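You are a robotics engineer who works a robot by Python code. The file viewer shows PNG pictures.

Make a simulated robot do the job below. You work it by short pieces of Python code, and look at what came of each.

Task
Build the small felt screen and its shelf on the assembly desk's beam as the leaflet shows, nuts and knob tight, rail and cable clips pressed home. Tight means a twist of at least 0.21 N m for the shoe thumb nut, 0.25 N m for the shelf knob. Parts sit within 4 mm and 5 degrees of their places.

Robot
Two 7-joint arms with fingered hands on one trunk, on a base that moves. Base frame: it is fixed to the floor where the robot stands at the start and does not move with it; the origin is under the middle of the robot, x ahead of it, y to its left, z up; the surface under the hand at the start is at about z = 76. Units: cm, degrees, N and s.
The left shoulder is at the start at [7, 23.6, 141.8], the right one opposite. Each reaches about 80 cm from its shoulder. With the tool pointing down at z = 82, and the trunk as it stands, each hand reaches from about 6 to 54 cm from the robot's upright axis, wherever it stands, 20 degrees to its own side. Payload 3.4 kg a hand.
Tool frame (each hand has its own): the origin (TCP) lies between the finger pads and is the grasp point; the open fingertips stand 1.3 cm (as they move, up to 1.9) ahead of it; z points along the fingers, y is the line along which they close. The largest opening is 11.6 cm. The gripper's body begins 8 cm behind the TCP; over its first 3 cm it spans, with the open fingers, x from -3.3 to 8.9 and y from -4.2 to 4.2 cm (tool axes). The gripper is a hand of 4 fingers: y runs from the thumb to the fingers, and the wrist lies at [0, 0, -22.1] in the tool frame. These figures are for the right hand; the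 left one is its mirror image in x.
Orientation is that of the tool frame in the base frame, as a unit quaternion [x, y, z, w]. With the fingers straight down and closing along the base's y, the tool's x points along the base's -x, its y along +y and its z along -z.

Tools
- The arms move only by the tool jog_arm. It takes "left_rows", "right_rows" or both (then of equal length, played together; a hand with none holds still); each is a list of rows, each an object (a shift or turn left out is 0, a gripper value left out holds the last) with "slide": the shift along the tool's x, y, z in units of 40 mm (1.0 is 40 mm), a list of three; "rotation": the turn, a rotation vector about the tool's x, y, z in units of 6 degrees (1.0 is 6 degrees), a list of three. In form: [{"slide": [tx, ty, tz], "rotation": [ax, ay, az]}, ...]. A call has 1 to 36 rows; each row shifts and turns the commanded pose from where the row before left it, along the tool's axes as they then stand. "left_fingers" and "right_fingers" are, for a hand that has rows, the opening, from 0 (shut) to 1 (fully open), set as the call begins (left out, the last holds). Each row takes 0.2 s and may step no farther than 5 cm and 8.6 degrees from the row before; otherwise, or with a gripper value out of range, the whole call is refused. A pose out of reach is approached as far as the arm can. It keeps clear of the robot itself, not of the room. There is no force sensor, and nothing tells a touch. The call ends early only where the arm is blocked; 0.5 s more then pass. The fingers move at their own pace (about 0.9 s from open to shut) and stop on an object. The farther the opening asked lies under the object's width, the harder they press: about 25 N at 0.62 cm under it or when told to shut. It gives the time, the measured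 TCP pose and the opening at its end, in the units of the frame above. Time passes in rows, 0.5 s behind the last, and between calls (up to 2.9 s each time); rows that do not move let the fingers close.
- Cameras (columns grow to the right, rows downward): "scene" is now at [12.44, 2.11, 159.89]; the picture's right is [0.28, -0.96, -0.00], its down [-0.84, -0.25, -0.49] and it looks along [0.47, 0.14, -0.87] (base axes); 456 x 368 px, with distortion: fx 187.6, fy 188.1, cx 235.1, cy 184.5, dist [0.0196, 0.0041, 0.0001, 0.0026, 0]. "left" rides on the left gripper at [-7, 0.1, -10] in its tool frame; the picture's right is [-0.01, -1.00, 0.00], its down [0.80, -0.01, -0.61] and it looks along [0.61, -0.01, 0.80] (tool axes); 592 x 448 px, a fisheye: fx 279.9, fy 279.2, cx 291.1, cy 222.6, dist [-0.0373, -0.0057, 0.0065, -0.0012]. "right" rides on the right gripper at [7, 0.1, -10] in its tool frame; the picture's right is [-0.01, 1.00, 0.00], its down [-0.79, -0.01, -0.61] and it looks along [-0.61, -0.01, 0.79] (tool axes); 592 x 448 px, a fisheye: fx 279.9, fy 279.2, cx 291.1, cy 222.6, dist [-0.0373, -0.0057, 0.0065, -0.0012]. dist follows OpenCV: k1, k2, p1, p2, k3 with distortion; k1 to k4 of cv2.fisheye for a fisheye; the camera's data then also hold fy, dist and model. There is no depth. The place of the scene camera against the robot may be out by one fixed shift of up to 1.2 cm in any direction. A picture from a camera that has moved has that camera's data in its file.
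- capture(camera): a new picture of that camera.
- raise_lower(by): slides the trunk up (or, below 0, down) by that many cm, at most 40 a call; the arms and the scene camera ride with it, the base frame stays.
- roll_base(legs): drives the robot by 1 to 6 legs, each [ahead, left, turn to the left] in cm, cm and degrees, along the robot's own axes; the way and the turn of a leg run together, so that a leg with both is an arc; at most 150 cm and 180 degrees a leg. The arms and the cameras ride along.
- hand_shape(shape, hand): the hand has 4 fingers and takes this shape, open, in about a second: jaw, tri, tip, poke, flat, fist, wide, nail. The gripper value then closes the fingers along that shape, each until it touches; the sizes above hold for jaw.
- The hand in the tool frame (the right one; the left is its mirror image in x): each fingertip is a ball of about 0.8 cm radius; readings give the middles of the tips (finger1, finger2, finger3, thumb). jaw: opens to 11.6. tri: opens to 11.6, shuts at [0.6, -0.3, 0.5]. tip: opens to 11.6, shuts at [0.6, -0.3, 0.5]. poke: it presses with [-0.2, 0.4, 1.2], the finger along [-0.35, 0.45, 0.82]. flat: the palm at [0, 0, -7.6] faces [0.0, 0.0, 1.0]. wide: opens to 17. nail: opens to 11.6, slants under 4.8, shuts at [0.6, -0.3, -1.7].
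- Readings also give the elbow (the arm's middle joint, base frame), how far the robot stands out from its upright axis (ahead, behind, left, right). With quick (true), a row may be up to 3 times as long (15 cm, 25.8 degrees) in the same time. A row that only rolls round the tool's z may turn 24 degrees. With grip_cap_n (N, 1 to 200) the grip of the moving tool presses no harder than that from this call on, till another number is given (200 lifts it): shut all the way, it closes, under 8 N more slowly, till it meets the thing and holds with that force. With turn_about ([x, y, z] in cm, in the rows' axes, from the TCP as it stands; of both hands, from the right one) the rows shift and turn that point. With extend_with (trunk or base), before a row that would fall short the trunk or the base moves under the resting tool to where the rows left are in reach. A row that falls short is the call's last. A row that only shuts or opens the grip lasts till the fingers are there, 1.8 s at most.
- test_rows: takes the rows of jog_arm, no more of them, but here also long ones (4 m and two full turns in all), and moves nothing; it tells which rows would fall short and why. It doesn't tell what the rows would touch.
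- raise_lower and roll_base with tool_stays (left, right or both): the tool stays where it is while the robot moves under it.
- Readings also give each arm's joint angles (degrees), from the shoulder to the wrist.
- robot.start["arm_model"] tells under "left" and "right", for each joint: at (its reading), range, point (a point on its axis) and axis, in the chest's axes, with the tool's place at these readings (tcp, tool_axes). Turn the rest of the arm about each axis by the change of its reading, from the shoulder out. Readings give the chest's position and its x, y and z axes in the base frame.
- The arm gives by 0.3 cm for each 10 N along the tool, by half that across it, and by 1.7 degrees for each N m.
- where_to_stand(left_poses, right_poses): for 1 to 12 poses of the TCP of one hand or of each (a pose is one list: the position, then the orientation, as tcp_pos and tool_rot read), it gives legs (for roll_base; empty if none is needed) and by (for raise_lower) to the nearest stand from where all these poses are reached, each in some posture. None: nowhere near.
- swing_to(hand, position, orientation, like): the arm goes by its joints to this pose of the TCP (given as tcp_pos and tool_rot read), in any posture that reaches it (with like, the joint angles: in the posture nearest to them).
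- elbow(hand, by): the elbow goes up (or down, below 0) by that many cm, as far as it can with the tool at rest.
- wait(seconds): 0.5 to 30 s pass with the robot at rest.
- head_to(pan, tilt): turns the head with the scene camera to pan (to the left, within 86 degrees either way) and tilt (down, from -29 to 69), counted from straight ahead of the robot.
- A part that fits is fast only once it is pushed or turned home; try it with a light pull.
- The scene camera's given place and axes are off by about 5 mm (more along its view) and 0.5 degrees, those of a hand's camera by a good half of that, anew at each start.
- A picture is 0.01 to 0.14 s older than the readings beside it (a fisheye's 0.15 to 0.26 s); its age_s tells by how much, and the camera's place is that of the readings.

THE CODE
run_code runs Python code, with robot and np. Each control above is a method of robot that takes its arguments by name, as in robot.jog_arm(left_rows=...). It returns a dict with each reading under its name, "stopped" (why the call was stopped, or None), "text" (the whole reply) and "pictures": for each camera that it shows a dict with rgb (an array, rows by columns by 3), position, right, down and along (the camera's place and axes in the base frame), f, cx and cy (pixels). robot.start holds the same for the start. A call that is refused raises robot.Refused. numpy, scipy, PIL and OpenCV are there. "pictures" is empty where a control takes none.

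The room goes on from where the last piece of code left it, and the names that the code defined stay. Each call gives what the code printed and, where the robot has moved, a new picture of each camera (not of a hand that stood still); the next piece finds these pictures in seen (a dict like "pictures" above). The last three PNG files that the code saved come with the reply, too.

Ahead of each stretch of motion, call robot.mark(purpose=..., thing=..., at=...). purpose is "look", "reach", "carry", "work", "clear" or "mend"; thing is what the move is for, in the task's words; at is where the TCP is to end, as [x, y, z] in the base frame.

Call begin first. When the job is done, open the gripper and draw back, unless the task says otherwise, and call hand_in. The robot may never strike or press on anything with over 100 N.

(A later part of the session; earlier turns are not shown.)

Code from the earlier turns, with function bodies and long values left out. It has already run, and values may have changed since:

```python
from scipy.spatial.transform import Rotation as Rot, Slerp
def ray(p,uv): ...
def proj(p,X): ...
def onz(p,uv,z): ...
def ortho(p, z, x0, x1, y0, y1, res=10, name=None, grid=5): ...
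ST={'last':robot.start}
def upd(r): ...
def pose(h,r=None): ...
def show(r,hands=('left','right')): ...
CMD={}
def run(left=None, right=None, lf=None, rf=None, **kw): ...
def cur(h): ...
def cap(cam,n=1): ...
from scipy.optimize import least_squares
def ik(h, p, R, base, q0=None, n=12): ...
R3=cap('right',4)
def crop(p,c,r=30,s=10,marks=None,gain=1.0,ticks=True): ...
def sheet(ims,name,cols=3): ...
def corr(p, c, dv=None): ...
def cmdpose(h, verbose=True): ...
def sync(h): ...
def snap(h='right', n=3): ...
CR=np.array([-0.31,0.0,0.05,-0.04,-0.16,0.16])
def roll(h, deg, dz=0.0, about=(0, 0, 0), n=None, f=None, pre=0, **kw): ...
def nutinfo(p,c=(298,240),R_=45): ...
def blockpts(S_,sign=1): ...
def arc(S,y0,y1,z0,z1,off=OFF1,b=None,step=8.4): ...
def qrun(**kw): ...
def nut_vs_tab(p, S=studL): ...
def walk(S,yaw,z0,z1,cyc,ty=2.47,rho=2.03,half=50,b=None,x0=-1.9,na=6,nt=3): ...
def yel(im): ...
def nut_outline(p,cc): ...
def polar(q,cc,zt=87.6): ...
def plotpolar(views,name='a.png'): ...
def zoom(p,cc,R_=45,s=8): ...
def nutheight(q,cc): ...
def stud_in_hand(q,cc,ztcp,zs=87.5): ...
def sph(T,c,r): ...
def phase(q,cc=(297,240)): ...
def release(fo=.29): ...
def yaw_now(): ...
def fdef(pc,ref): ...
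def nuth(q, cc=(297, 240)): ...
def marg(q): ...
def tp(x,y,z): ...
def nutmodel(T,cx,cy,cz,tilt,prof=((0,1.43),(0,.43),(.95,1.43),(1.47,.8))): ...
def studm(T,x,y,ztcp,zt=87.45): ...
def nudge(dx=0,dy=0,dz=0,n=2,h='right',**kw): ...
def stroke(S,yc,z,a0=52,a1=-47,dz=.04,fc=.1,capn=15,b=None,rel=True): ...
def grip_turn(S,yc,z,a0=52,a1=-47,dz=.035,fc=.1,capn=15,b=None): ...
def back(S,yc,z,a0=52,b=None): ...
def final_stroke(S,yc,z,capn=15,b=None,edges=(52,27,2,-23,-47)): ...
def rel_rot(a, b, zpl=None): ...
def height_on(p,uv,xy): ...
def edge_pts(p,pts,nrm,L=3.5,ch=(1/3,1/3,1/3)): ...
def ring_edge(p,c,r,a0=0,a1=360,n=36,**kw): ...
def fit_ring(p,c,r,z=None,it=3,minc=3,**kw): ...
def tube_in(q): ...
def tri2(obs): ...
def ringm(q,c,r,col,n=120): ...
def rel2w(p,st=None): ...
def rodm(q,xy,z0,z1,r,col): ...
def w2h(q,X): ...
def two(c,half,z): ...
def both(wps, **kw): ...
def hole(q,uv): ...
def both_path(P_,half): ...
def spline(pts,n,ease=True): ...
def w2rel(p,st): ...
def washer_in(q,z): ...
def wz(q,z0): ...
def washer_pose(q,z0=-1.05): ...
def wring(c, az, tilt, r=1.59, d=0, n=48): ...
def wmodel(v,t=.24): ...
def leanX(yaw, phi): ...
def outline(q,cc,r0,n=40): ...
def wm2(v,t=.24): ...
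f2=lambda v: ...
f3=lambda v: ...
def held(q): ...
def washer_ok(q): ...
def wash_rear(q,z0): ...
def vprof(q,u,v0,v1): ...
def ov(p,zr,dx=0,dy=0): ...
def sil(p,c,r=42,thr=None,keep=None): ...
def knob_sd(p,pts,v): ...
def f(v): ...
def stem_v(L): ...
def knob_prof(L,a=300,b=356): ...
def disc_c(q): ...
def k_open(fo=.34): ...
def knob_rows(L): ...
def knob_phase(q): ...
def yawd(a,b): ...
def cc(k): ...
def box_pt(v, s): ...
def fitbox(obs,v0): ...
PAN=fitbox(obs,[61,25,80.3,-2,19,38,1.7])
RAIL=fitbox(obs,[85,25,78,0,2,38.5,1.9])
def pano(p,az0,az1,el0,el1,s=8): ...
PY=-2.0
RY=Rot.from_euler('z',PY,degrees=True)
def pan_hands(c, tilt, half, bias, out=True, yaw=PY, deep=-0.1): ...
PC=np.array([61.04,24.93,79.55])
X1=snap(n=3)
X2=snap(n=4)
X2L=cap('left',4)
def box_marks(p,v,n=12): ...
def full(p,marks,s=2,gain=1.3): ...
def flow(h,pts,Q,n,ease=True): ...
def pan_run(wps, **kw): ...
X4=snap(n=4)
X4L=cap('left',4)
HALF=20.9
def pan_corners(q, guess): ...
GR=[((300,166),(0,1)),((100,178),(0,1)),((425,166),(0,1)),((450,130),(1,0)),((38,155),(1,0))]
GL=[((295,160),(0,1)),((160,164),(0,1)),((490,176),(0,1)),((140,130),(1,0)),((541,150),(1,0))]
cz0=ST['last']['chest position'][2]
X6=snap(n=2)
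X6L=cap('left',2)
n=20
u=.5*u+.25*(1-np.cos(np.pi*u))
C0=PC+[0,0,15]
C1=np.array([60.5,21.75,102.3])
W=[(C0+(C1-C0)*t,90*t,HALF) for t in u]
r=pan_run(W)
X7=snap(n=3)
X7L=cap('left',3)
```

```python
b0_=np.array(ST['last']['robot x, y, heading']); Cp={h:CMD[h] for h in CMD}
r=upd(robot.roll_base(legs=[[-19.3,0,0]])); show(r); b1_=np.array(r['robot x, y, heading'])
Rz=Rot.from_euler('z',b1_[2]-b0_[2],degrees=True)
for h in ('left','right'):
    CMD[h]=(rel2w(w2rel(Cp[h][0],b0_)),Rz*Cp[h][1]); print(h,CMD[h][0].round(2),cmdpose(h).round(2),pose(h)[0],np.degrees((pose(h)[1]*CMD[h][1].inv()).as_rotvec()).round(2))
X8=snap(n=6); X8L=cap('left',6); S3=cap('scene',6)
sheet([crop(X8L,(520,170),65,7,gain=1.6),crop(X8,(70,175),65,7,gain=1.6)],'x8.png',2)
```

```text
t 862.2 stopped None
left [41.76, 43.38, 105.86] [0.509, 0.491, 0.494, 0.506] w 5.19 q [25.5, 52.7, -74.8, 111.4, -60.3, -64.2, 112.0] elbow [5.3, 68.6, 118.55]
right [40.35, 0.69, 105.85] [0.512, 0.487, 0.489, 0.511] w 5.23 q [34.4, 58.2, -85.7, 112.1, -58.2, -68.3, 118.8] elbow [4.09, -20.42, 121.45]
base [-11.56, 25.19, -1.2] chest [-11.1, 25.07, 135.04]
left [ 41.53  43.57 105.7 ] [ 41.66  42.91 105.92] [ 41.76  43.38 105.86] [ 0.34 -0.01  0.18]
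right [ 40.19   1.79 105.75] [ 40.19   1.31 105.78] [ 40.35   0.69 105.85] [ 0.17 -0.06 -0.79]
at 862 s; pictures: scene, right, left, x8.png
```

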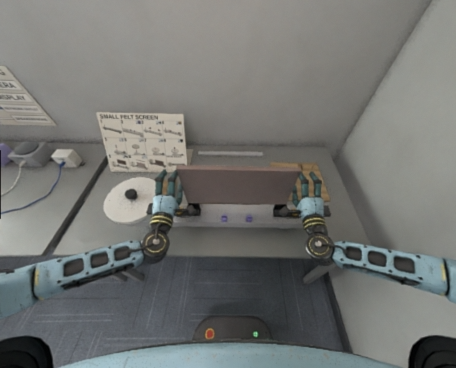

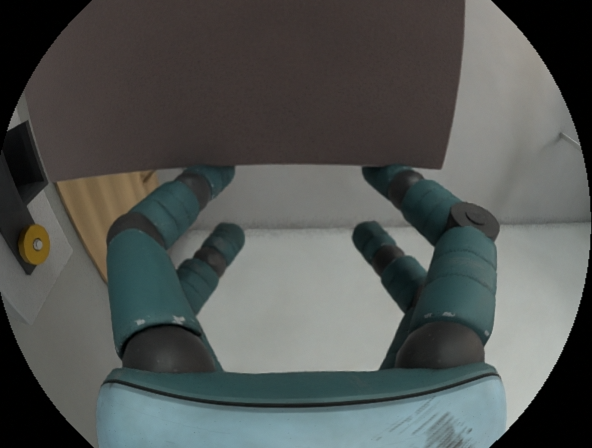

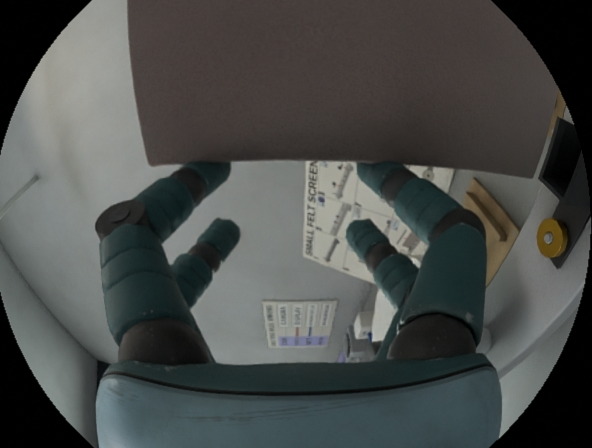

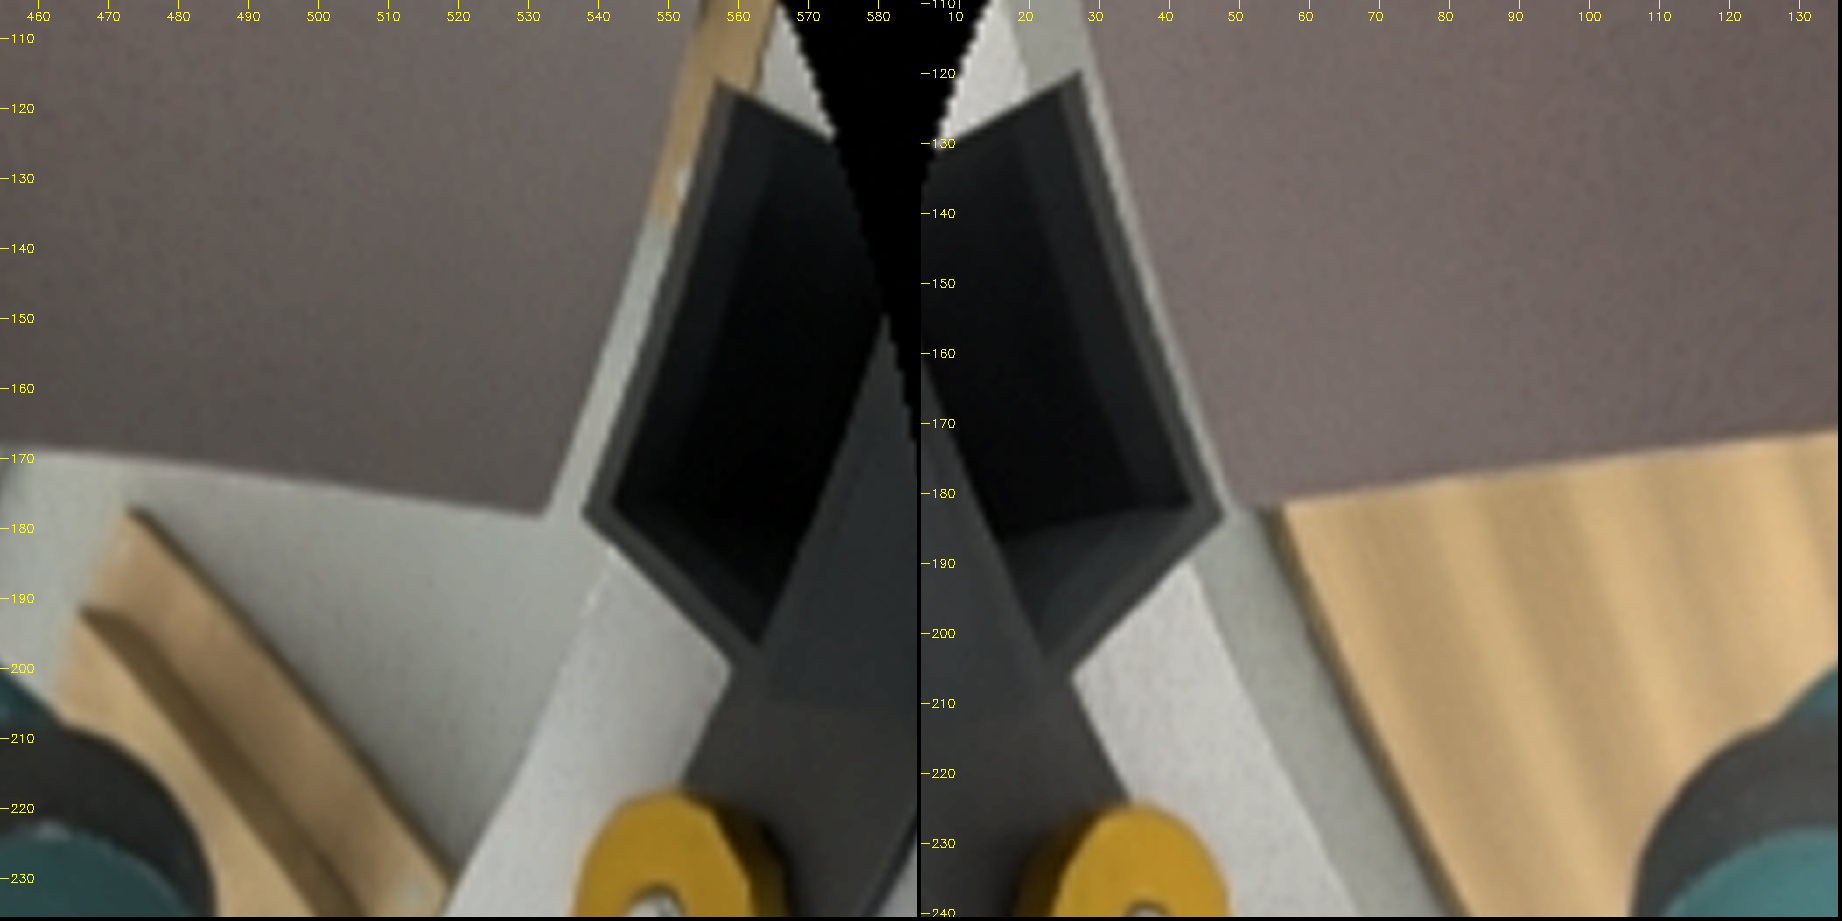

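```python
def red_edges(q,pts,nrm,L=5):
    return edge_pts(q,pts,nrm,L=L,ch=(1/3,1/3,1/3))
def face_fit(q,side,c0,R0,W_=18.8,it=3,blen=5.0):
    # face towards the camera; origin at the held end's lower (near) corner; axes: a up the panel, b along it inward
    c=np.array(c0,float); R=R0
    def lines(c,R):
        up=R.apply([1,0,0]); inn=R.apply([0,-side,0])
        A=[c+up*t for t in np.r_[np.linspace(.5,5.5,12),np.linspace(11.5,14,5),np.linspace(17.6,18.4,3)]]; nA=[-inn]*len(A)
        B=[c+inn*t for t in np.linspace(.3,blen,12)]; nB=[-up]*12
        C=[c+up*W_+inn*t for t in np.linspace(.3,5,12)]; nC=[up]*12
        return np.array(A+B+C),np.array(nA+nB+nC)
    for k in range(it):
        X,N=lines(c,R); u=proj(q,X); w=proj(q,X+.03*N)-u
        D=np.cross(N,R.apply([0,0,1])); tt=proj(q,X+.03*D)-u; tt/=np.linalg.norm(tt,axis=1)[:,None]; nn=np.c_[tt[:,1],-tt[:,0]]; nn*=np.sign((nn*w).sum(1))[:,None]
        E=edge_pts(q,u,nn,L=(7,3,2)[k]); ok=E[:,2]>1.5
        def f(v): X,_=lines(c+v[:3],Rot.from_rotvec(np.radians(v[3:]))*R); return np.r_[((proj(q,X)-E[:,:2])*nn).sum(1)[ok],v[3:]*.15]
        o=least_squares(f,np.zeros(6),loss='cauchy',f_scale=.4); c=c+o.x[:3]; R=Rot.from_rotvec(np.radians(o.x[3:]))*R
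    return c,R,np.median(np.abs(o.fun)).round(2),E[ok,:2]
Rflat=Rot.from_euler('z',PY,degrees=True); Rup=Rflat*Rot.from_euler('y',-90,degrees=True)
def guess(h,q=None):
    p,R=pose(h); s=1 if h=='right' else -1; return p+R.apply([s*2.55,-12.9,-.85])
for q,side,sy in ((X4,-1,-1),(X4L,1,1)):
    c,R,m,E=face_fit(q,side,box_pt(PAN,(-1,sy,0)),Rflat); print('flat',c.round(2),np.degrees((R*Rflat.inv()).as_rotvec()).round(2),m)
ims=[]
for q,side,h in ((X8,-1,'right'),(X8L,1,'left')):
    c,R,m,E=face_fit(q,side,guess(h),Rup); print(h,'corner',c.round(2),'guess',guess(h).round(2),np.degrees((R*Rup.inv()).as_rotvec()).round(2),m); ims.append(full(q,[(E,(0,255,0))],1.5))
print('R',onz(X8,[(48.2,183.3),(43.5,181.8),(22,201.7),(27.5,119.5),(24.5,121.5)],90.3).round(2))
print('L',onz(X8L,[(537.5,177.8),(541.7,176.5),(563,197.3),(556.7,115.7),(560,118)],90.3).round(2))
sheet(ims,'x8b.png',2)
```

```text
flat [50.88  6.42 80.34] [-0.16 -0.78  0.18] 0.15
flat [52.17 44.11 80.33] [ 0.13 -0.13 -0.13] 0.18
right corner [39.82  3.45 92.81] guess [39.63  3.32 92.96] [ 0.23 -0.58 -0.2 ] 0.1
left corner [40.99 41.08 92.88] guess [40.84 40.93 92.95] [ 0.26 -1.23 -0.45] 0.11
R [[41.62  2.46 90.3 ]
 [41.3   2.8  90.3 ]
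 [39.03  2.96 90.3 ]
 [41.8   6.95 90.3 ]
 [41.51  6.95 90.3 ]]
L [[42.86 41.74 90.3 ]
 [42.53 41.47 90.3 ]
 [40.22 41.57 90.3 ]
 [42.68 37.31 90.3 ]
 [42.36 37.35 90.3 ]]
at 862 s; pictures: x8b.png
```

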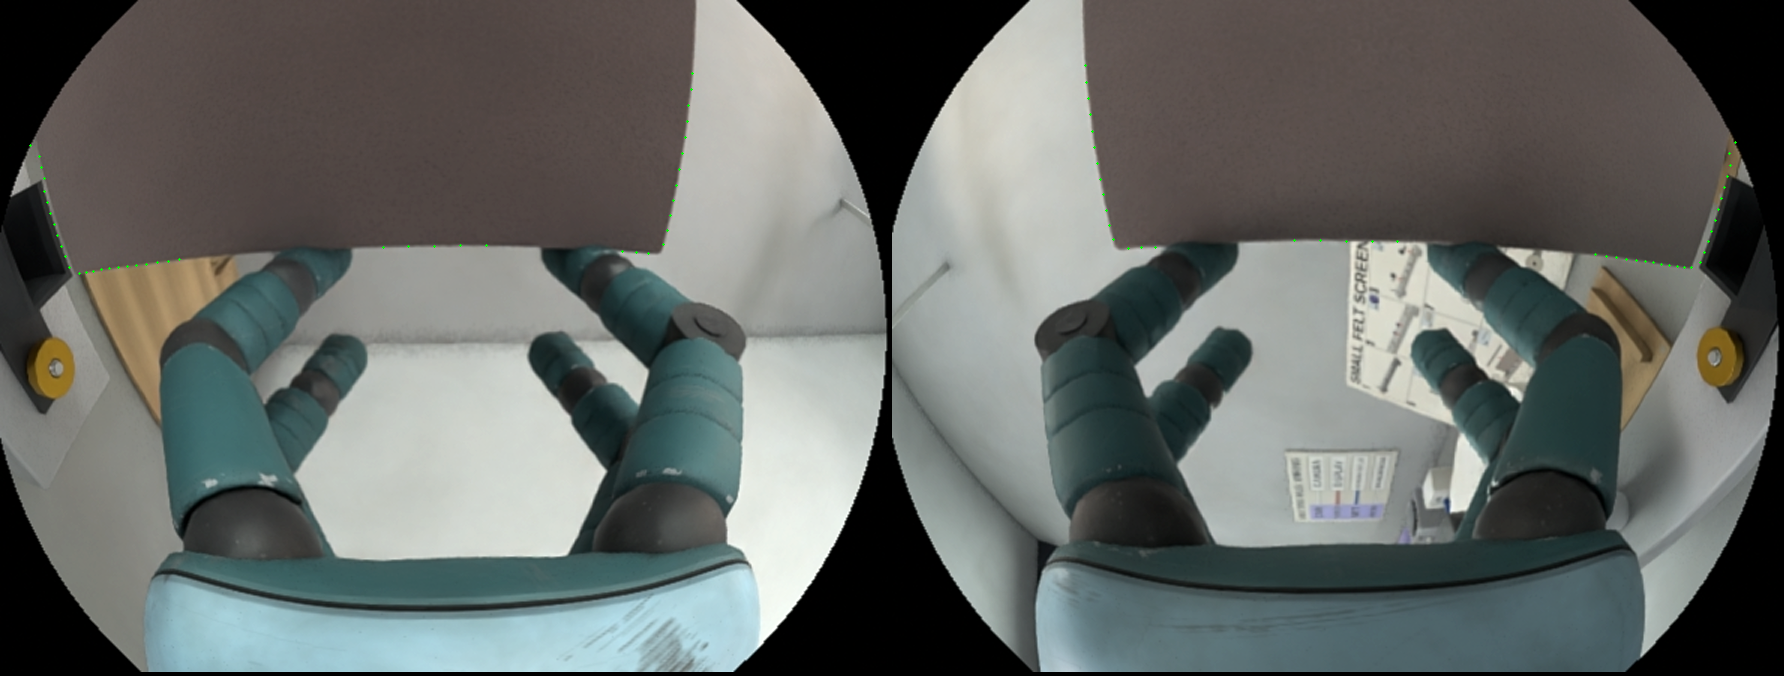

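```python
def shift2(ds,dr=None,**kw):
    # ds: shifts of the left hand (base axes) per row; dr: of the right (default the same)
    dr=ds if dr is None else dr; (pl,Ql),(pr,Qr)=cur('left'),cur('right')
    return run(left=[(pl+np.array(d),Ql) for d in ds],right=[(pr+np.array(d),Qr) for d in dr],**kw)
for h in ('left','right'): sync(h)
robot.mark(purpose='carry',thing='felt panel',at=[39.8,0.7,98.5])
r=shift2([[-.3,.01,-.7],[-.5,.02,-1.5],[-.52,.02,-2.15]])
X9=snap(n=6); X9L=cap('left',6)
ims=[]
for q,side,h in ((X9L,1,'left'),(X9,-1,'right')):
    c,R,m,E=face_fit(q,side,guess(h)+[.15,.13,-.1],Rup,blen=1.5); print(h,'corner',c.round(2),np.degrees((R*Rup.inv()).as_rotvec()).round(2),m)
sheet([crop(X9L,(530,165),50,9,gain=1.7),crop(X9,(52,170),50,9,gain=1.7)],'x9.png',2)
```

```text
left at [ 41.16  43.5  103.86] err [0.02 0.57 0.09] roterr [ 0.34 -0.23  0.18] w 5.19 q [24.0, 50.9, -75.6, 107.7, -63.7, -64.5, 115.0]
right at [ 39.74   0.66 103.82] err [ 0.09 -0.67  0.19] roterr [-0.   -0.11 -0.74] w 5.16 q [32.5, 56.4, -86.4, 108.6, -61.1, -68.9, 121.3]
left corner [40.91 41.09 90.9 ] [ 0.43 -1.07 -0.79] 0.09
right corner [39.2   3.36 90.76] [ 0.24 -0.19 -0.3 ] 0.1
at 864 s; pictures: scene, right, left, x9.png
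```

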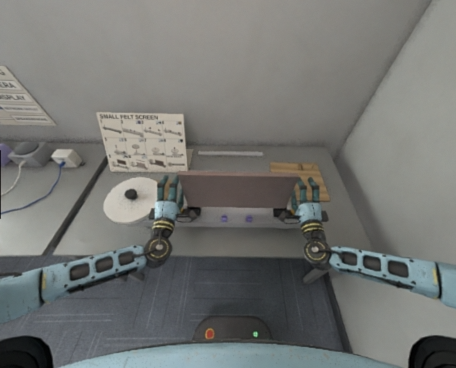

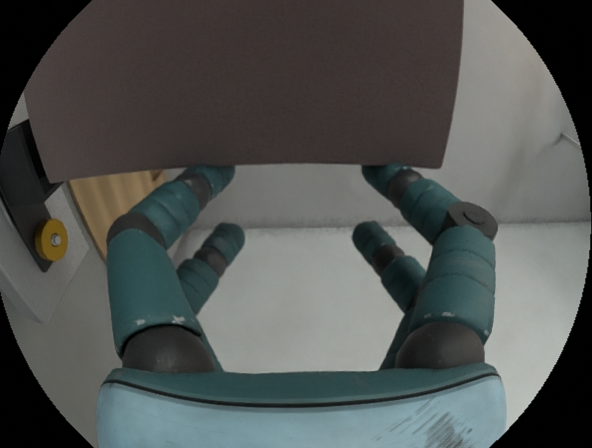

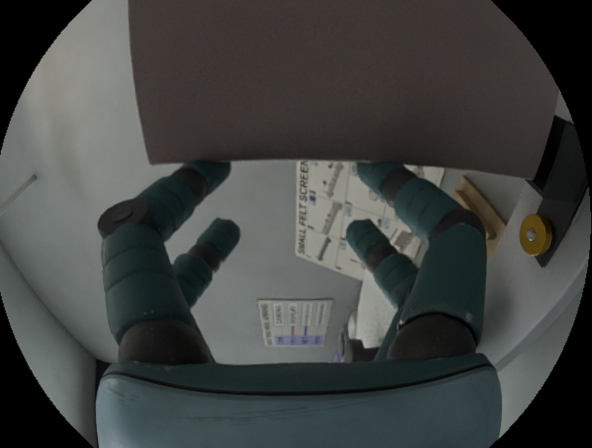

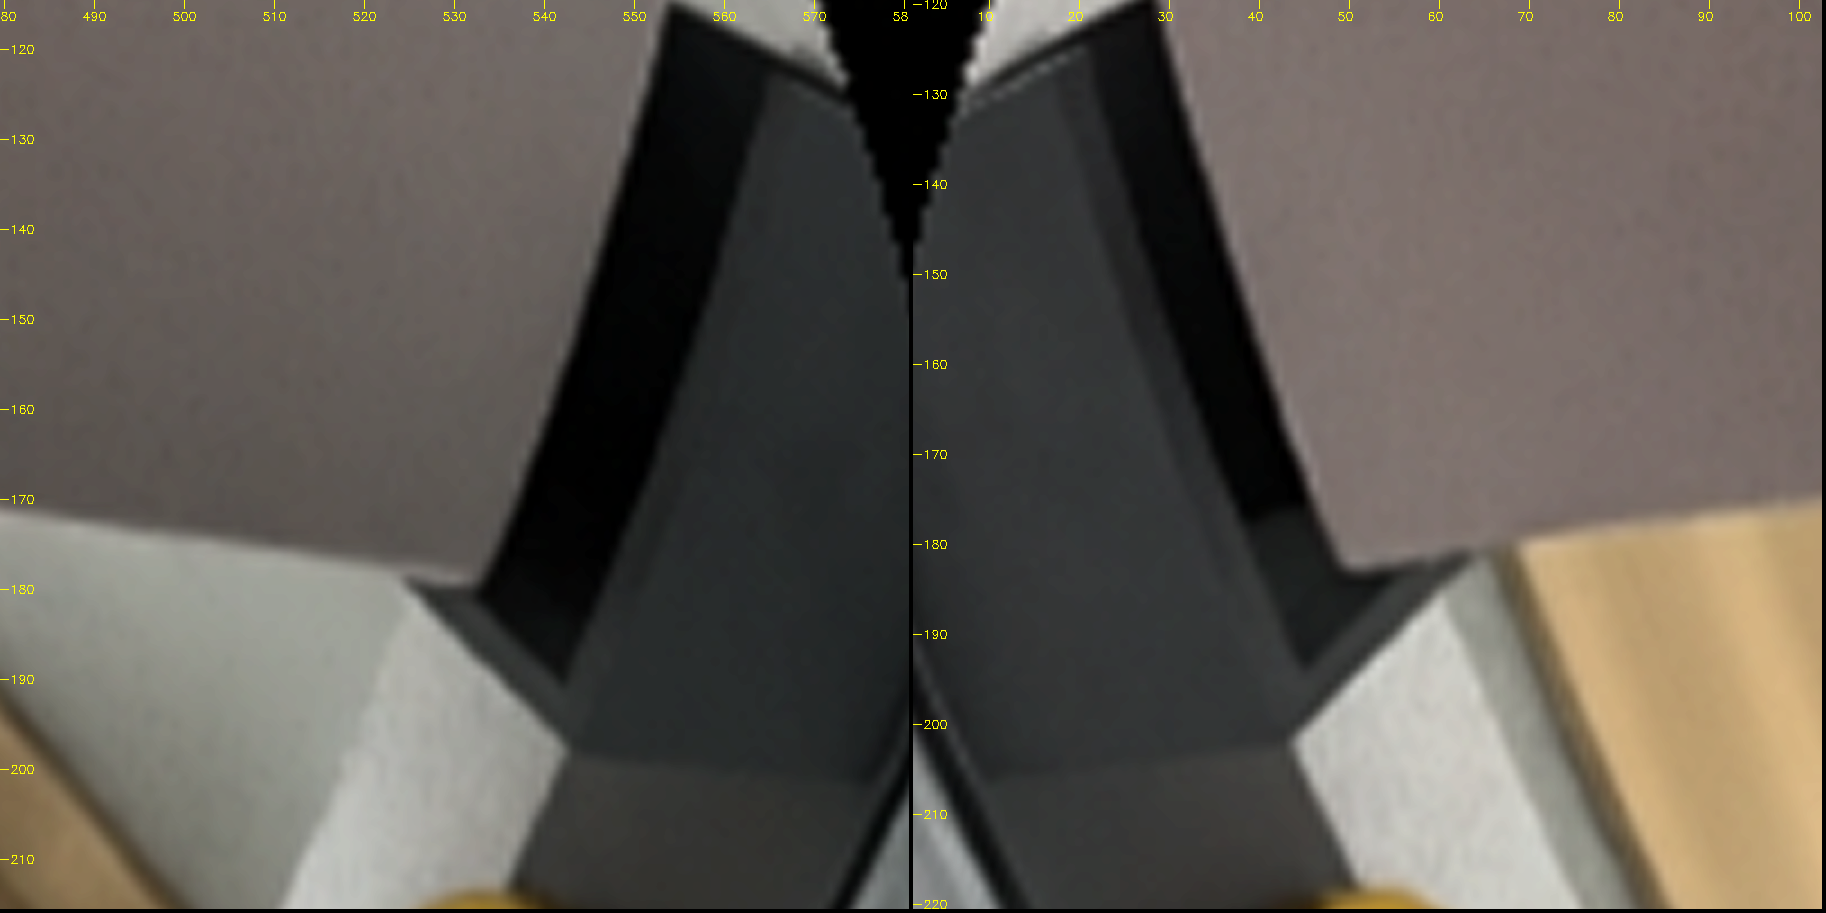

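```python
print('L',onz(X9L,[(542.3,190.7),(565,122.5)],90.3).round(2),X9L['position'],X8L['position'])
print('R',onz(X9,[(45.2,193.8),(21,124.5)],90.3).round(2),X9['position'],X8['position'])
for q,side,h,uv in ((X9L,1,'left',(533.3,179.5)),(X9,-1,'right',(49.5,183))):
    c,R,m,E=face_fit(q,side,guess(h)+[.15,.13,-.1],Rup,blen=6); print(h,c.round(2),np.degrees((R*Rup.inv()).as_rotvec()).round(2),[onz(q,uv,z).round(2).tolist() for z in (90.7,90.85)])
```

```text
L [[40.39 41.45 90.3 ]
 [40.22 37.31 90.3 ]] [ 31.08  37.   103.95] [ 31.36  37.1  106.06]
R [[38.93  2.87 90.3 ]
 [39.07  7.03 90.3 ]] [ 30.1    8.1  103.56] [ 30.72   8.16 105.67]
left [40.8  41.05 91.02] [ 0.05 -0.15 -0.11] [[41.06, 41.17, 90.7], [40.95, 41.12, 90.85]]
right [39.17  3.37 90.8 ] [ 0.37  0.08 -0.45] [[39.28, 3.3, 90.7], [39.17, 3.35, 90.85]]
at 864 s; pictures: none, as the robot has not moved
```

```python
r=shift2([[-.15,0,-.15],[-.15,0,-.6],[-.15,0,-1.1],[-.15,0,-1.6]],[[.06,0,-.15],[.06,0,-.6],[.06,0,-1.1],[.06,0,-1.6]])
X10=snap(n=4); X10L=cap('left',4)
sheet([crop(X10L,(520,165),55,8,gain=1.7),crop(X10,(62,170),55,8,gain=1.7)],'x10.png',2)
```

```text
left at [ 40.99  43.49 102.12] err [-0.    0.56 -0.05] roterr [ 0.23 -0.12  0.18] w 5.22 q [23.1, 49.4, -76.1, 104.4, -65.8, -64.5, 117.3]
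right at [ 39.76   0.7  102.17] err [ 0.05 -0.63  0.14] roterr [ 0.17 -0.06 -0.79] w 5.23 q [31.5, 54.4, -86.7, 104.9, -62.8, -68.9, 123.5]
at 865 s; pictures: scene, right, left, x10.png
```

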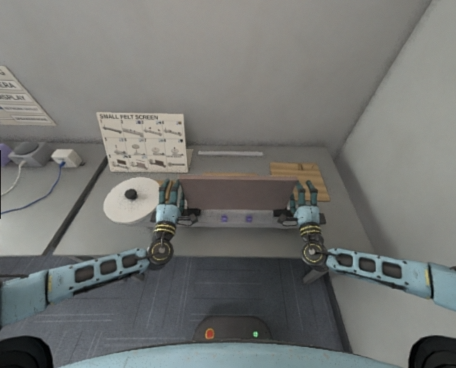

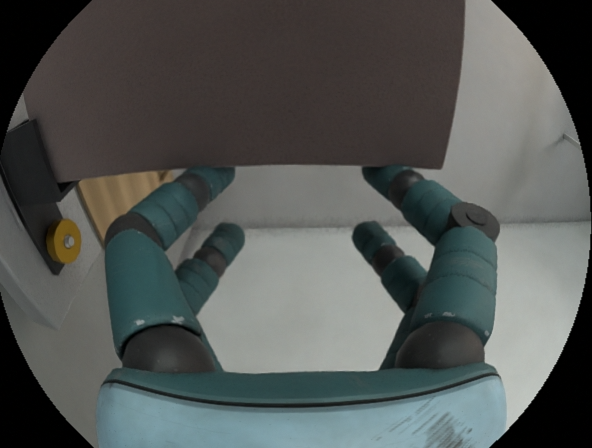

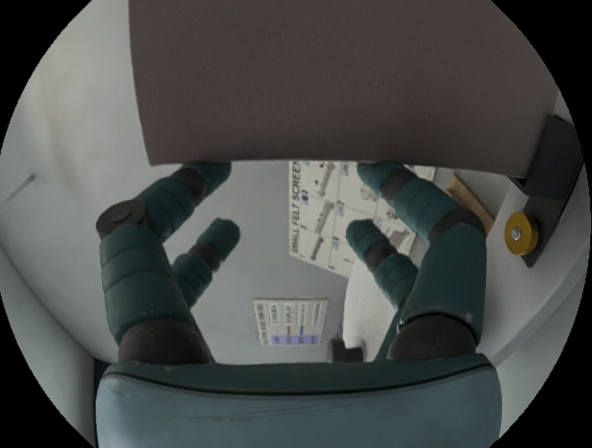

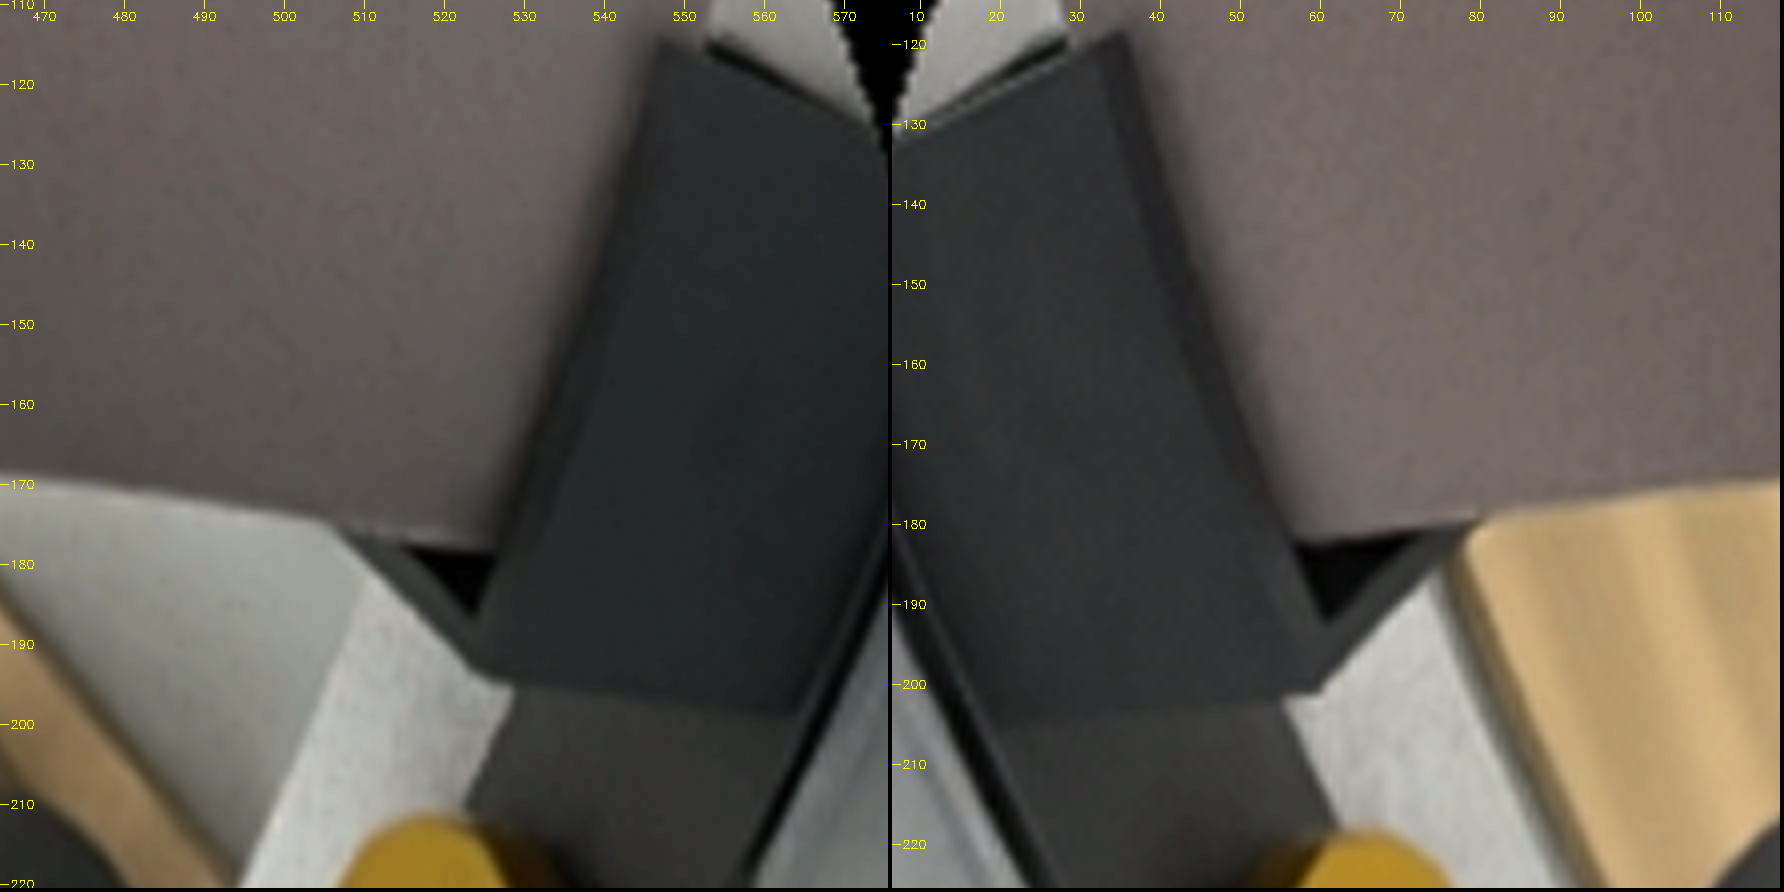

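```python
def ez(): return [round(pose(h)[0][2]-CMD[h][0][2],2) for h in ('left','right')]
r=shift2([[0,0,-z] for z in (.6,1.3,2.0,2.6)]); print(ez())
if max(ez())<.3:
    r=shift2([[0,0,-z] for z in (.4,.8)]); print(ez())
X11=snap(n=4); X11L=cap('left',4); print(pan_corners(X11,GR[:1]+GR[2:4]),pan_corners(X11L,GL[:2]+GL[3:4]))
sheet([crop(X11L,(505,150),70,6,gain=1.7),crop(X11,(77,155),70,6,gain=1.7)],'x11.png',2)
```

```text
left at [41.06 43.58 99.55] err [ 0.07  0.65 -0.02] roterr [ 0.4  -0.18  0.24] w 5.22 q [22.2, 46.4, -76.9, 98.4, -69.1, -64.3, 121.1]
right at [39.71  0.66 99.57] err [ 0.   -0.67  0.14] roterr [ 0.11 -0.   -0.74] w 5.11 q [30.0, 51.1, -87.1, 98.9, -65.4, -68.8, 126.8]
[np.float64(-0.02), np.float64(0.14)]
left at [41.1  43.56 98.76] err [ 0.11  0.63 -0.01] roterr [ 0.34 -0.23  0.18] w 5.19 q [21.9, 45.4, -77.1, 96.3, -70.2, -64.3, 122.4]
right at [39.87  0.66 98.8 ] err [ 0.16 -0.67  0.17] roterr [-0.   -0.11 -0.74] w 5.19 q [29.6, 50.0, -87.3, 96.8, -66.3, -68.8, 128.0]
[np.float64(-0.01), np.float64(0.17)]
[[300.0, 164.2], [425.0, 168.2], [451.1, 130.0]] [[295.0, 159.2], [160.0, 164.1], [141.1, 130.0]]
at 867 s; pictures: scene, right, left, x11.png
```

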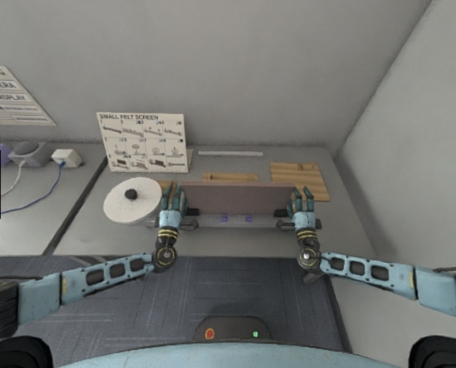

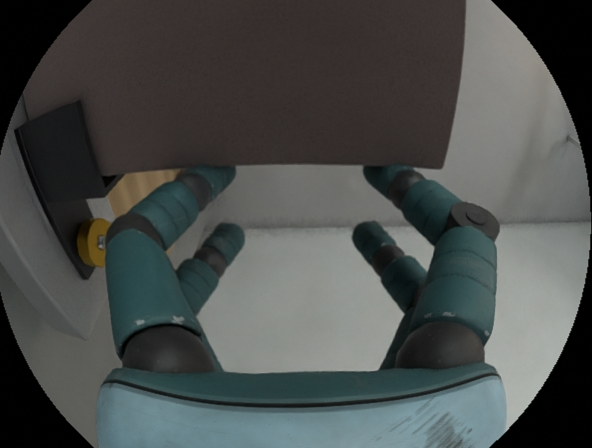

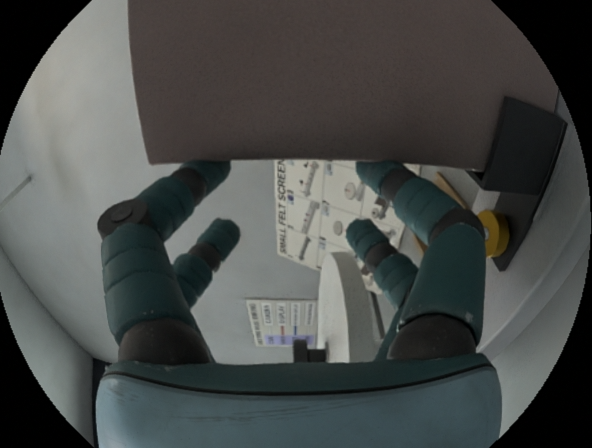

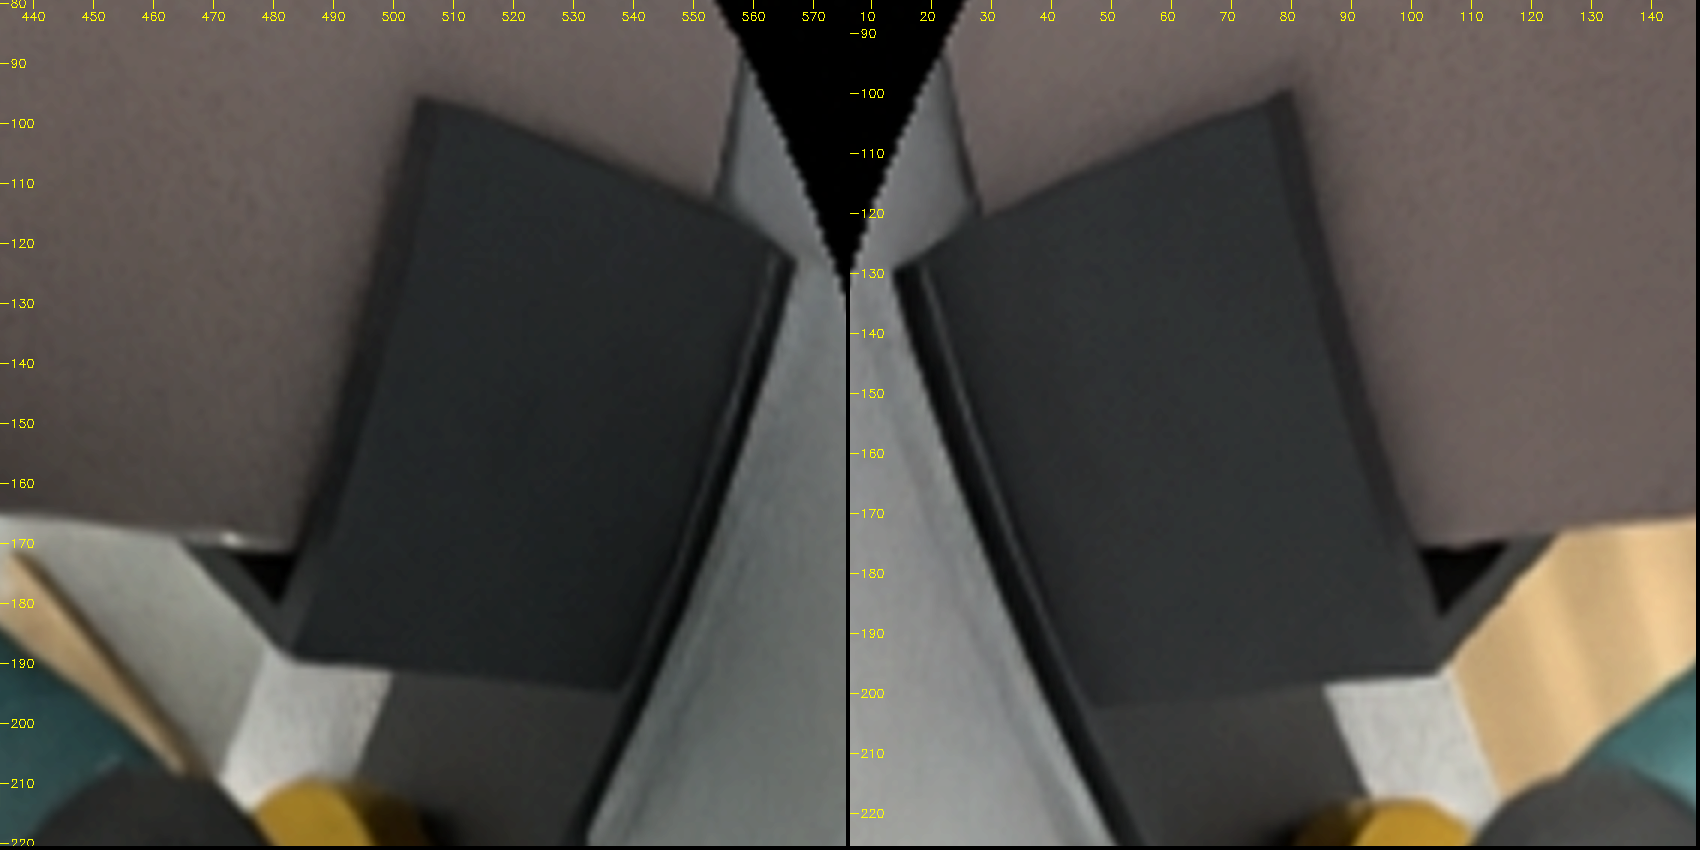

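```python
r=shift2([[0,0,-z] for z in (.3,.55,.7)]); print(ez())
X12=snap(n=4); X12L=cap('left',4); print(pan_corners(X12,GR[:1]+GR[2:4]),pan_corners(X12L,GL[:2]+GL[3:4]))
sheet([crop(X12L,(505,150),70,6,gain=1.7),crop(X12,(77,155),70,6,gain=1.7)],'x12.png',2)
```

```text
left at [41.1  43.61 98.24] err [0.11 0.68 0.17] roterr [-0.23 -0.23  0.3 ] w 5.07 q [21.8, 44.5, -77.1, 94.7, -70.6, -64.1, 123.6]
right at [39.79  0.77 98.31] err [ 0.08 -0.56  0.38] roterr [ 0.11 -0.46 -0.74] w 5.04 q [29.4, 49.2, -87.3, 95.3, -66.9, -68.7, 128.9]
[np.float64(0.17), np.float64(0.38)]
[[300.0, 163.9], [425.0, 166.9], [456.0, 130.0]] [[295.0, 160.3], [160.0, 164.1], [135.7, 130.0]]
at 869 s; pictures: scene, right, left, x12.png
```

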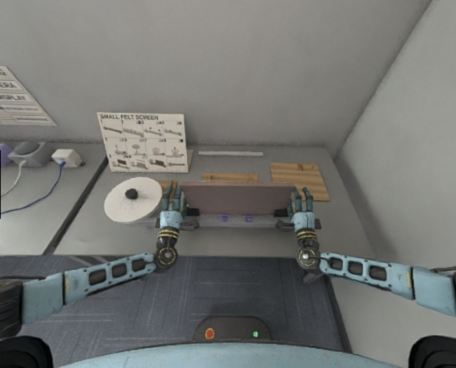

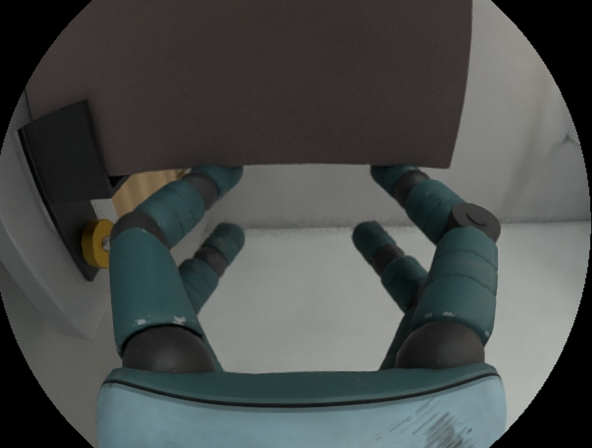

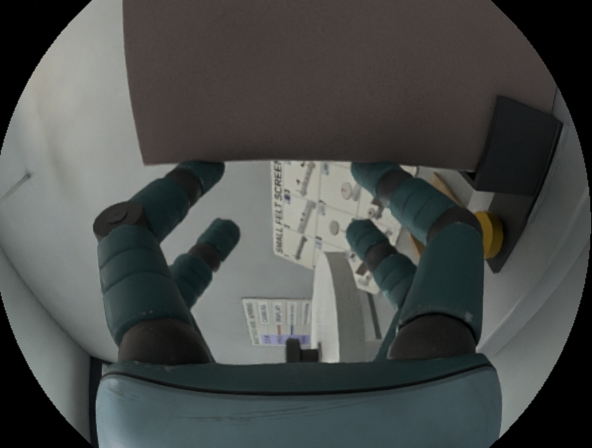

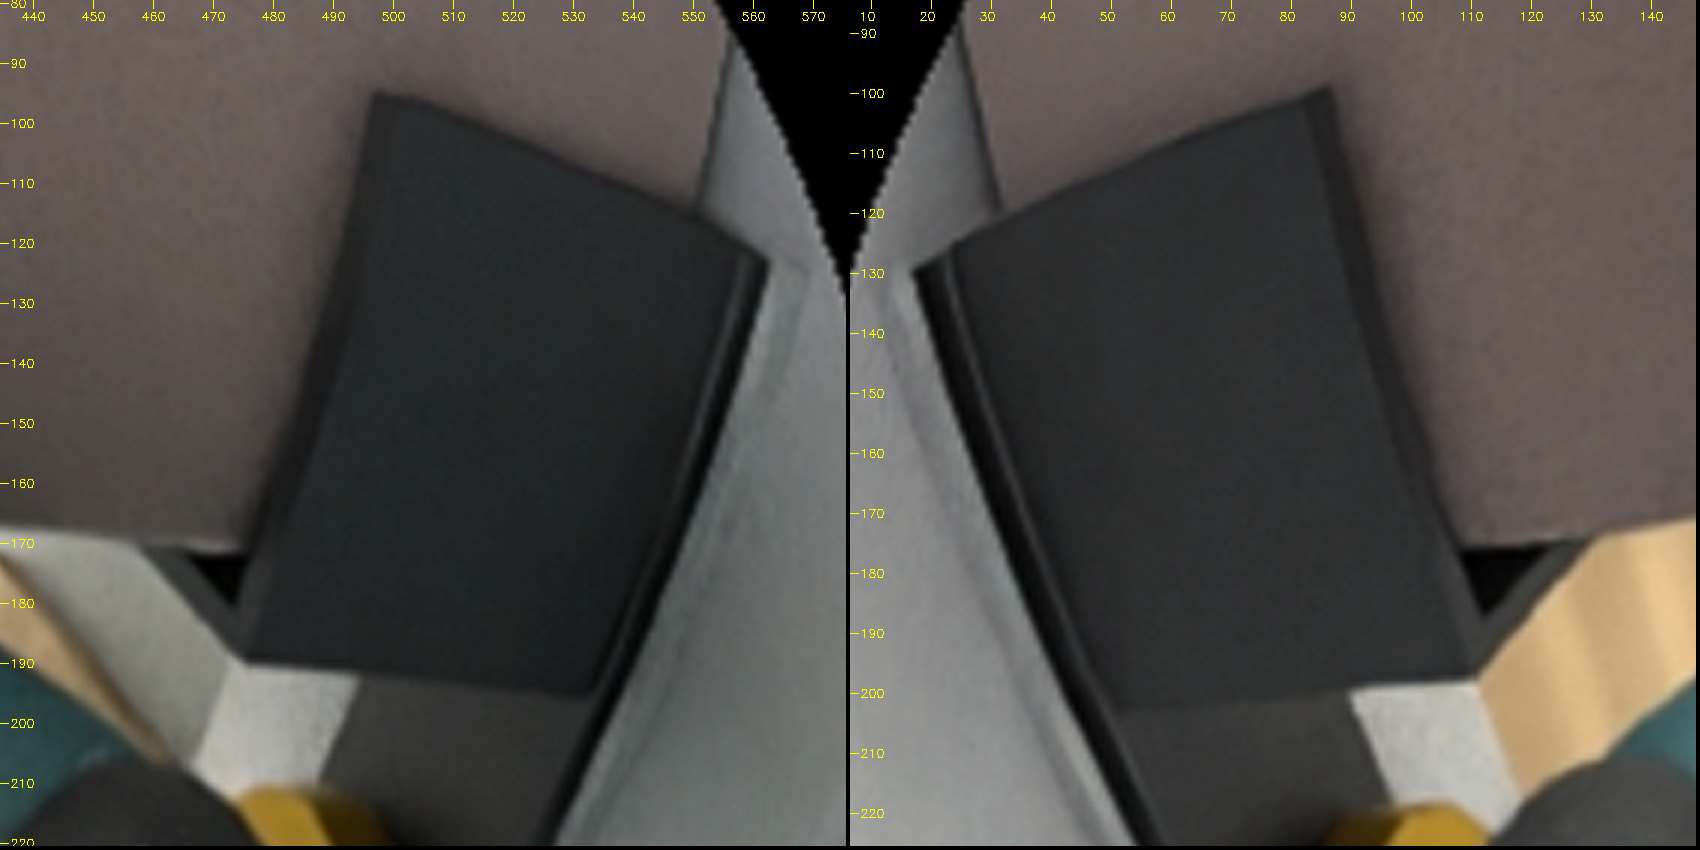

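```python
def on_plane(q,uv,p0,n):
    d=np.atleast_2d(ray(q,uv)); t=((np.array(p0)-q['position'])@n)/(d@n); return q['position']+d*t[:,None]
nX=RY.apply([1,0,0])
for q,top,plate_top,plate_bot,wall_bot,pb in ((X12,(87.3,99),(22.7,128),(17,129.7),(24,126),(31.7,119)),(X12L,(497,95),(558.7,122),(562.7,123.3),(557.5,120.5),(550.7,114))):
    T_=onz(q,top,90.3); print('near wall inner top',T_.round(2))
    print(' panel bottom z for face offsets', [on_plane(q,pb,T_+nX*o,nX)[0,2].round(2) for o in (.2,.3,.4)])
    B_=onz(q,plate_bot,85.03); print(' plate foot',B_.round(2),'plate top z',on_plane(q,plate_top,B_,nX)[0,2].round(2))
for q,side,h in ((X12,-1,'right'),(X12L,1,'left')):
    c,R,m,E=face_fit(q,side,guess(h)+[.15,.13,.2],Rup,blen=.4); print(h,'top corner',(c+R.apply([18.8,0,0])).round(2),c.round(2),m)
```

```text
near wall inner top [39.11  7.02 90.3 ]
 panel bottom z for face offsets [np.float64(85.93), np.float64(85.8), np.float64(85.67)]
 plate foot [38.78  7.01 85.03] plate top z 85.62
near wall inner top [40.1  37.24 90.3 ]
 panel bottom z for face offsets [np.float64(85.94), np.float64(85.81), np.float64(85.68)]
 plate foot [39.97 37.26 85.03] plate top z 85.46
right top corner [ 38.82   3.58 104.25] [38.68  3.68 85.46] 0.02
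left top corner [ 39.86  40.75 104.13] [39.89 40.7  85.33] 0.05
at 869 s; pictures: none, as the robot has not moved
```

```python
ims=[ortho(q,76.05,78,100,-5,50,res=12) for q in (X1,X2,X2L,X6,X6L,corr(R3,CR))]
sheet([np.clip(i*1.5,0,255).astype(np.uint8) for i in ims],'wall.png',2)
sheet([full(q,[(box_marks(q,RAIL),(0,255,0))],1.6) for q in (X1,X2)],'rail2.png',2)
```

```text
at 869 s; pictures: wall.png, rail2.png
```

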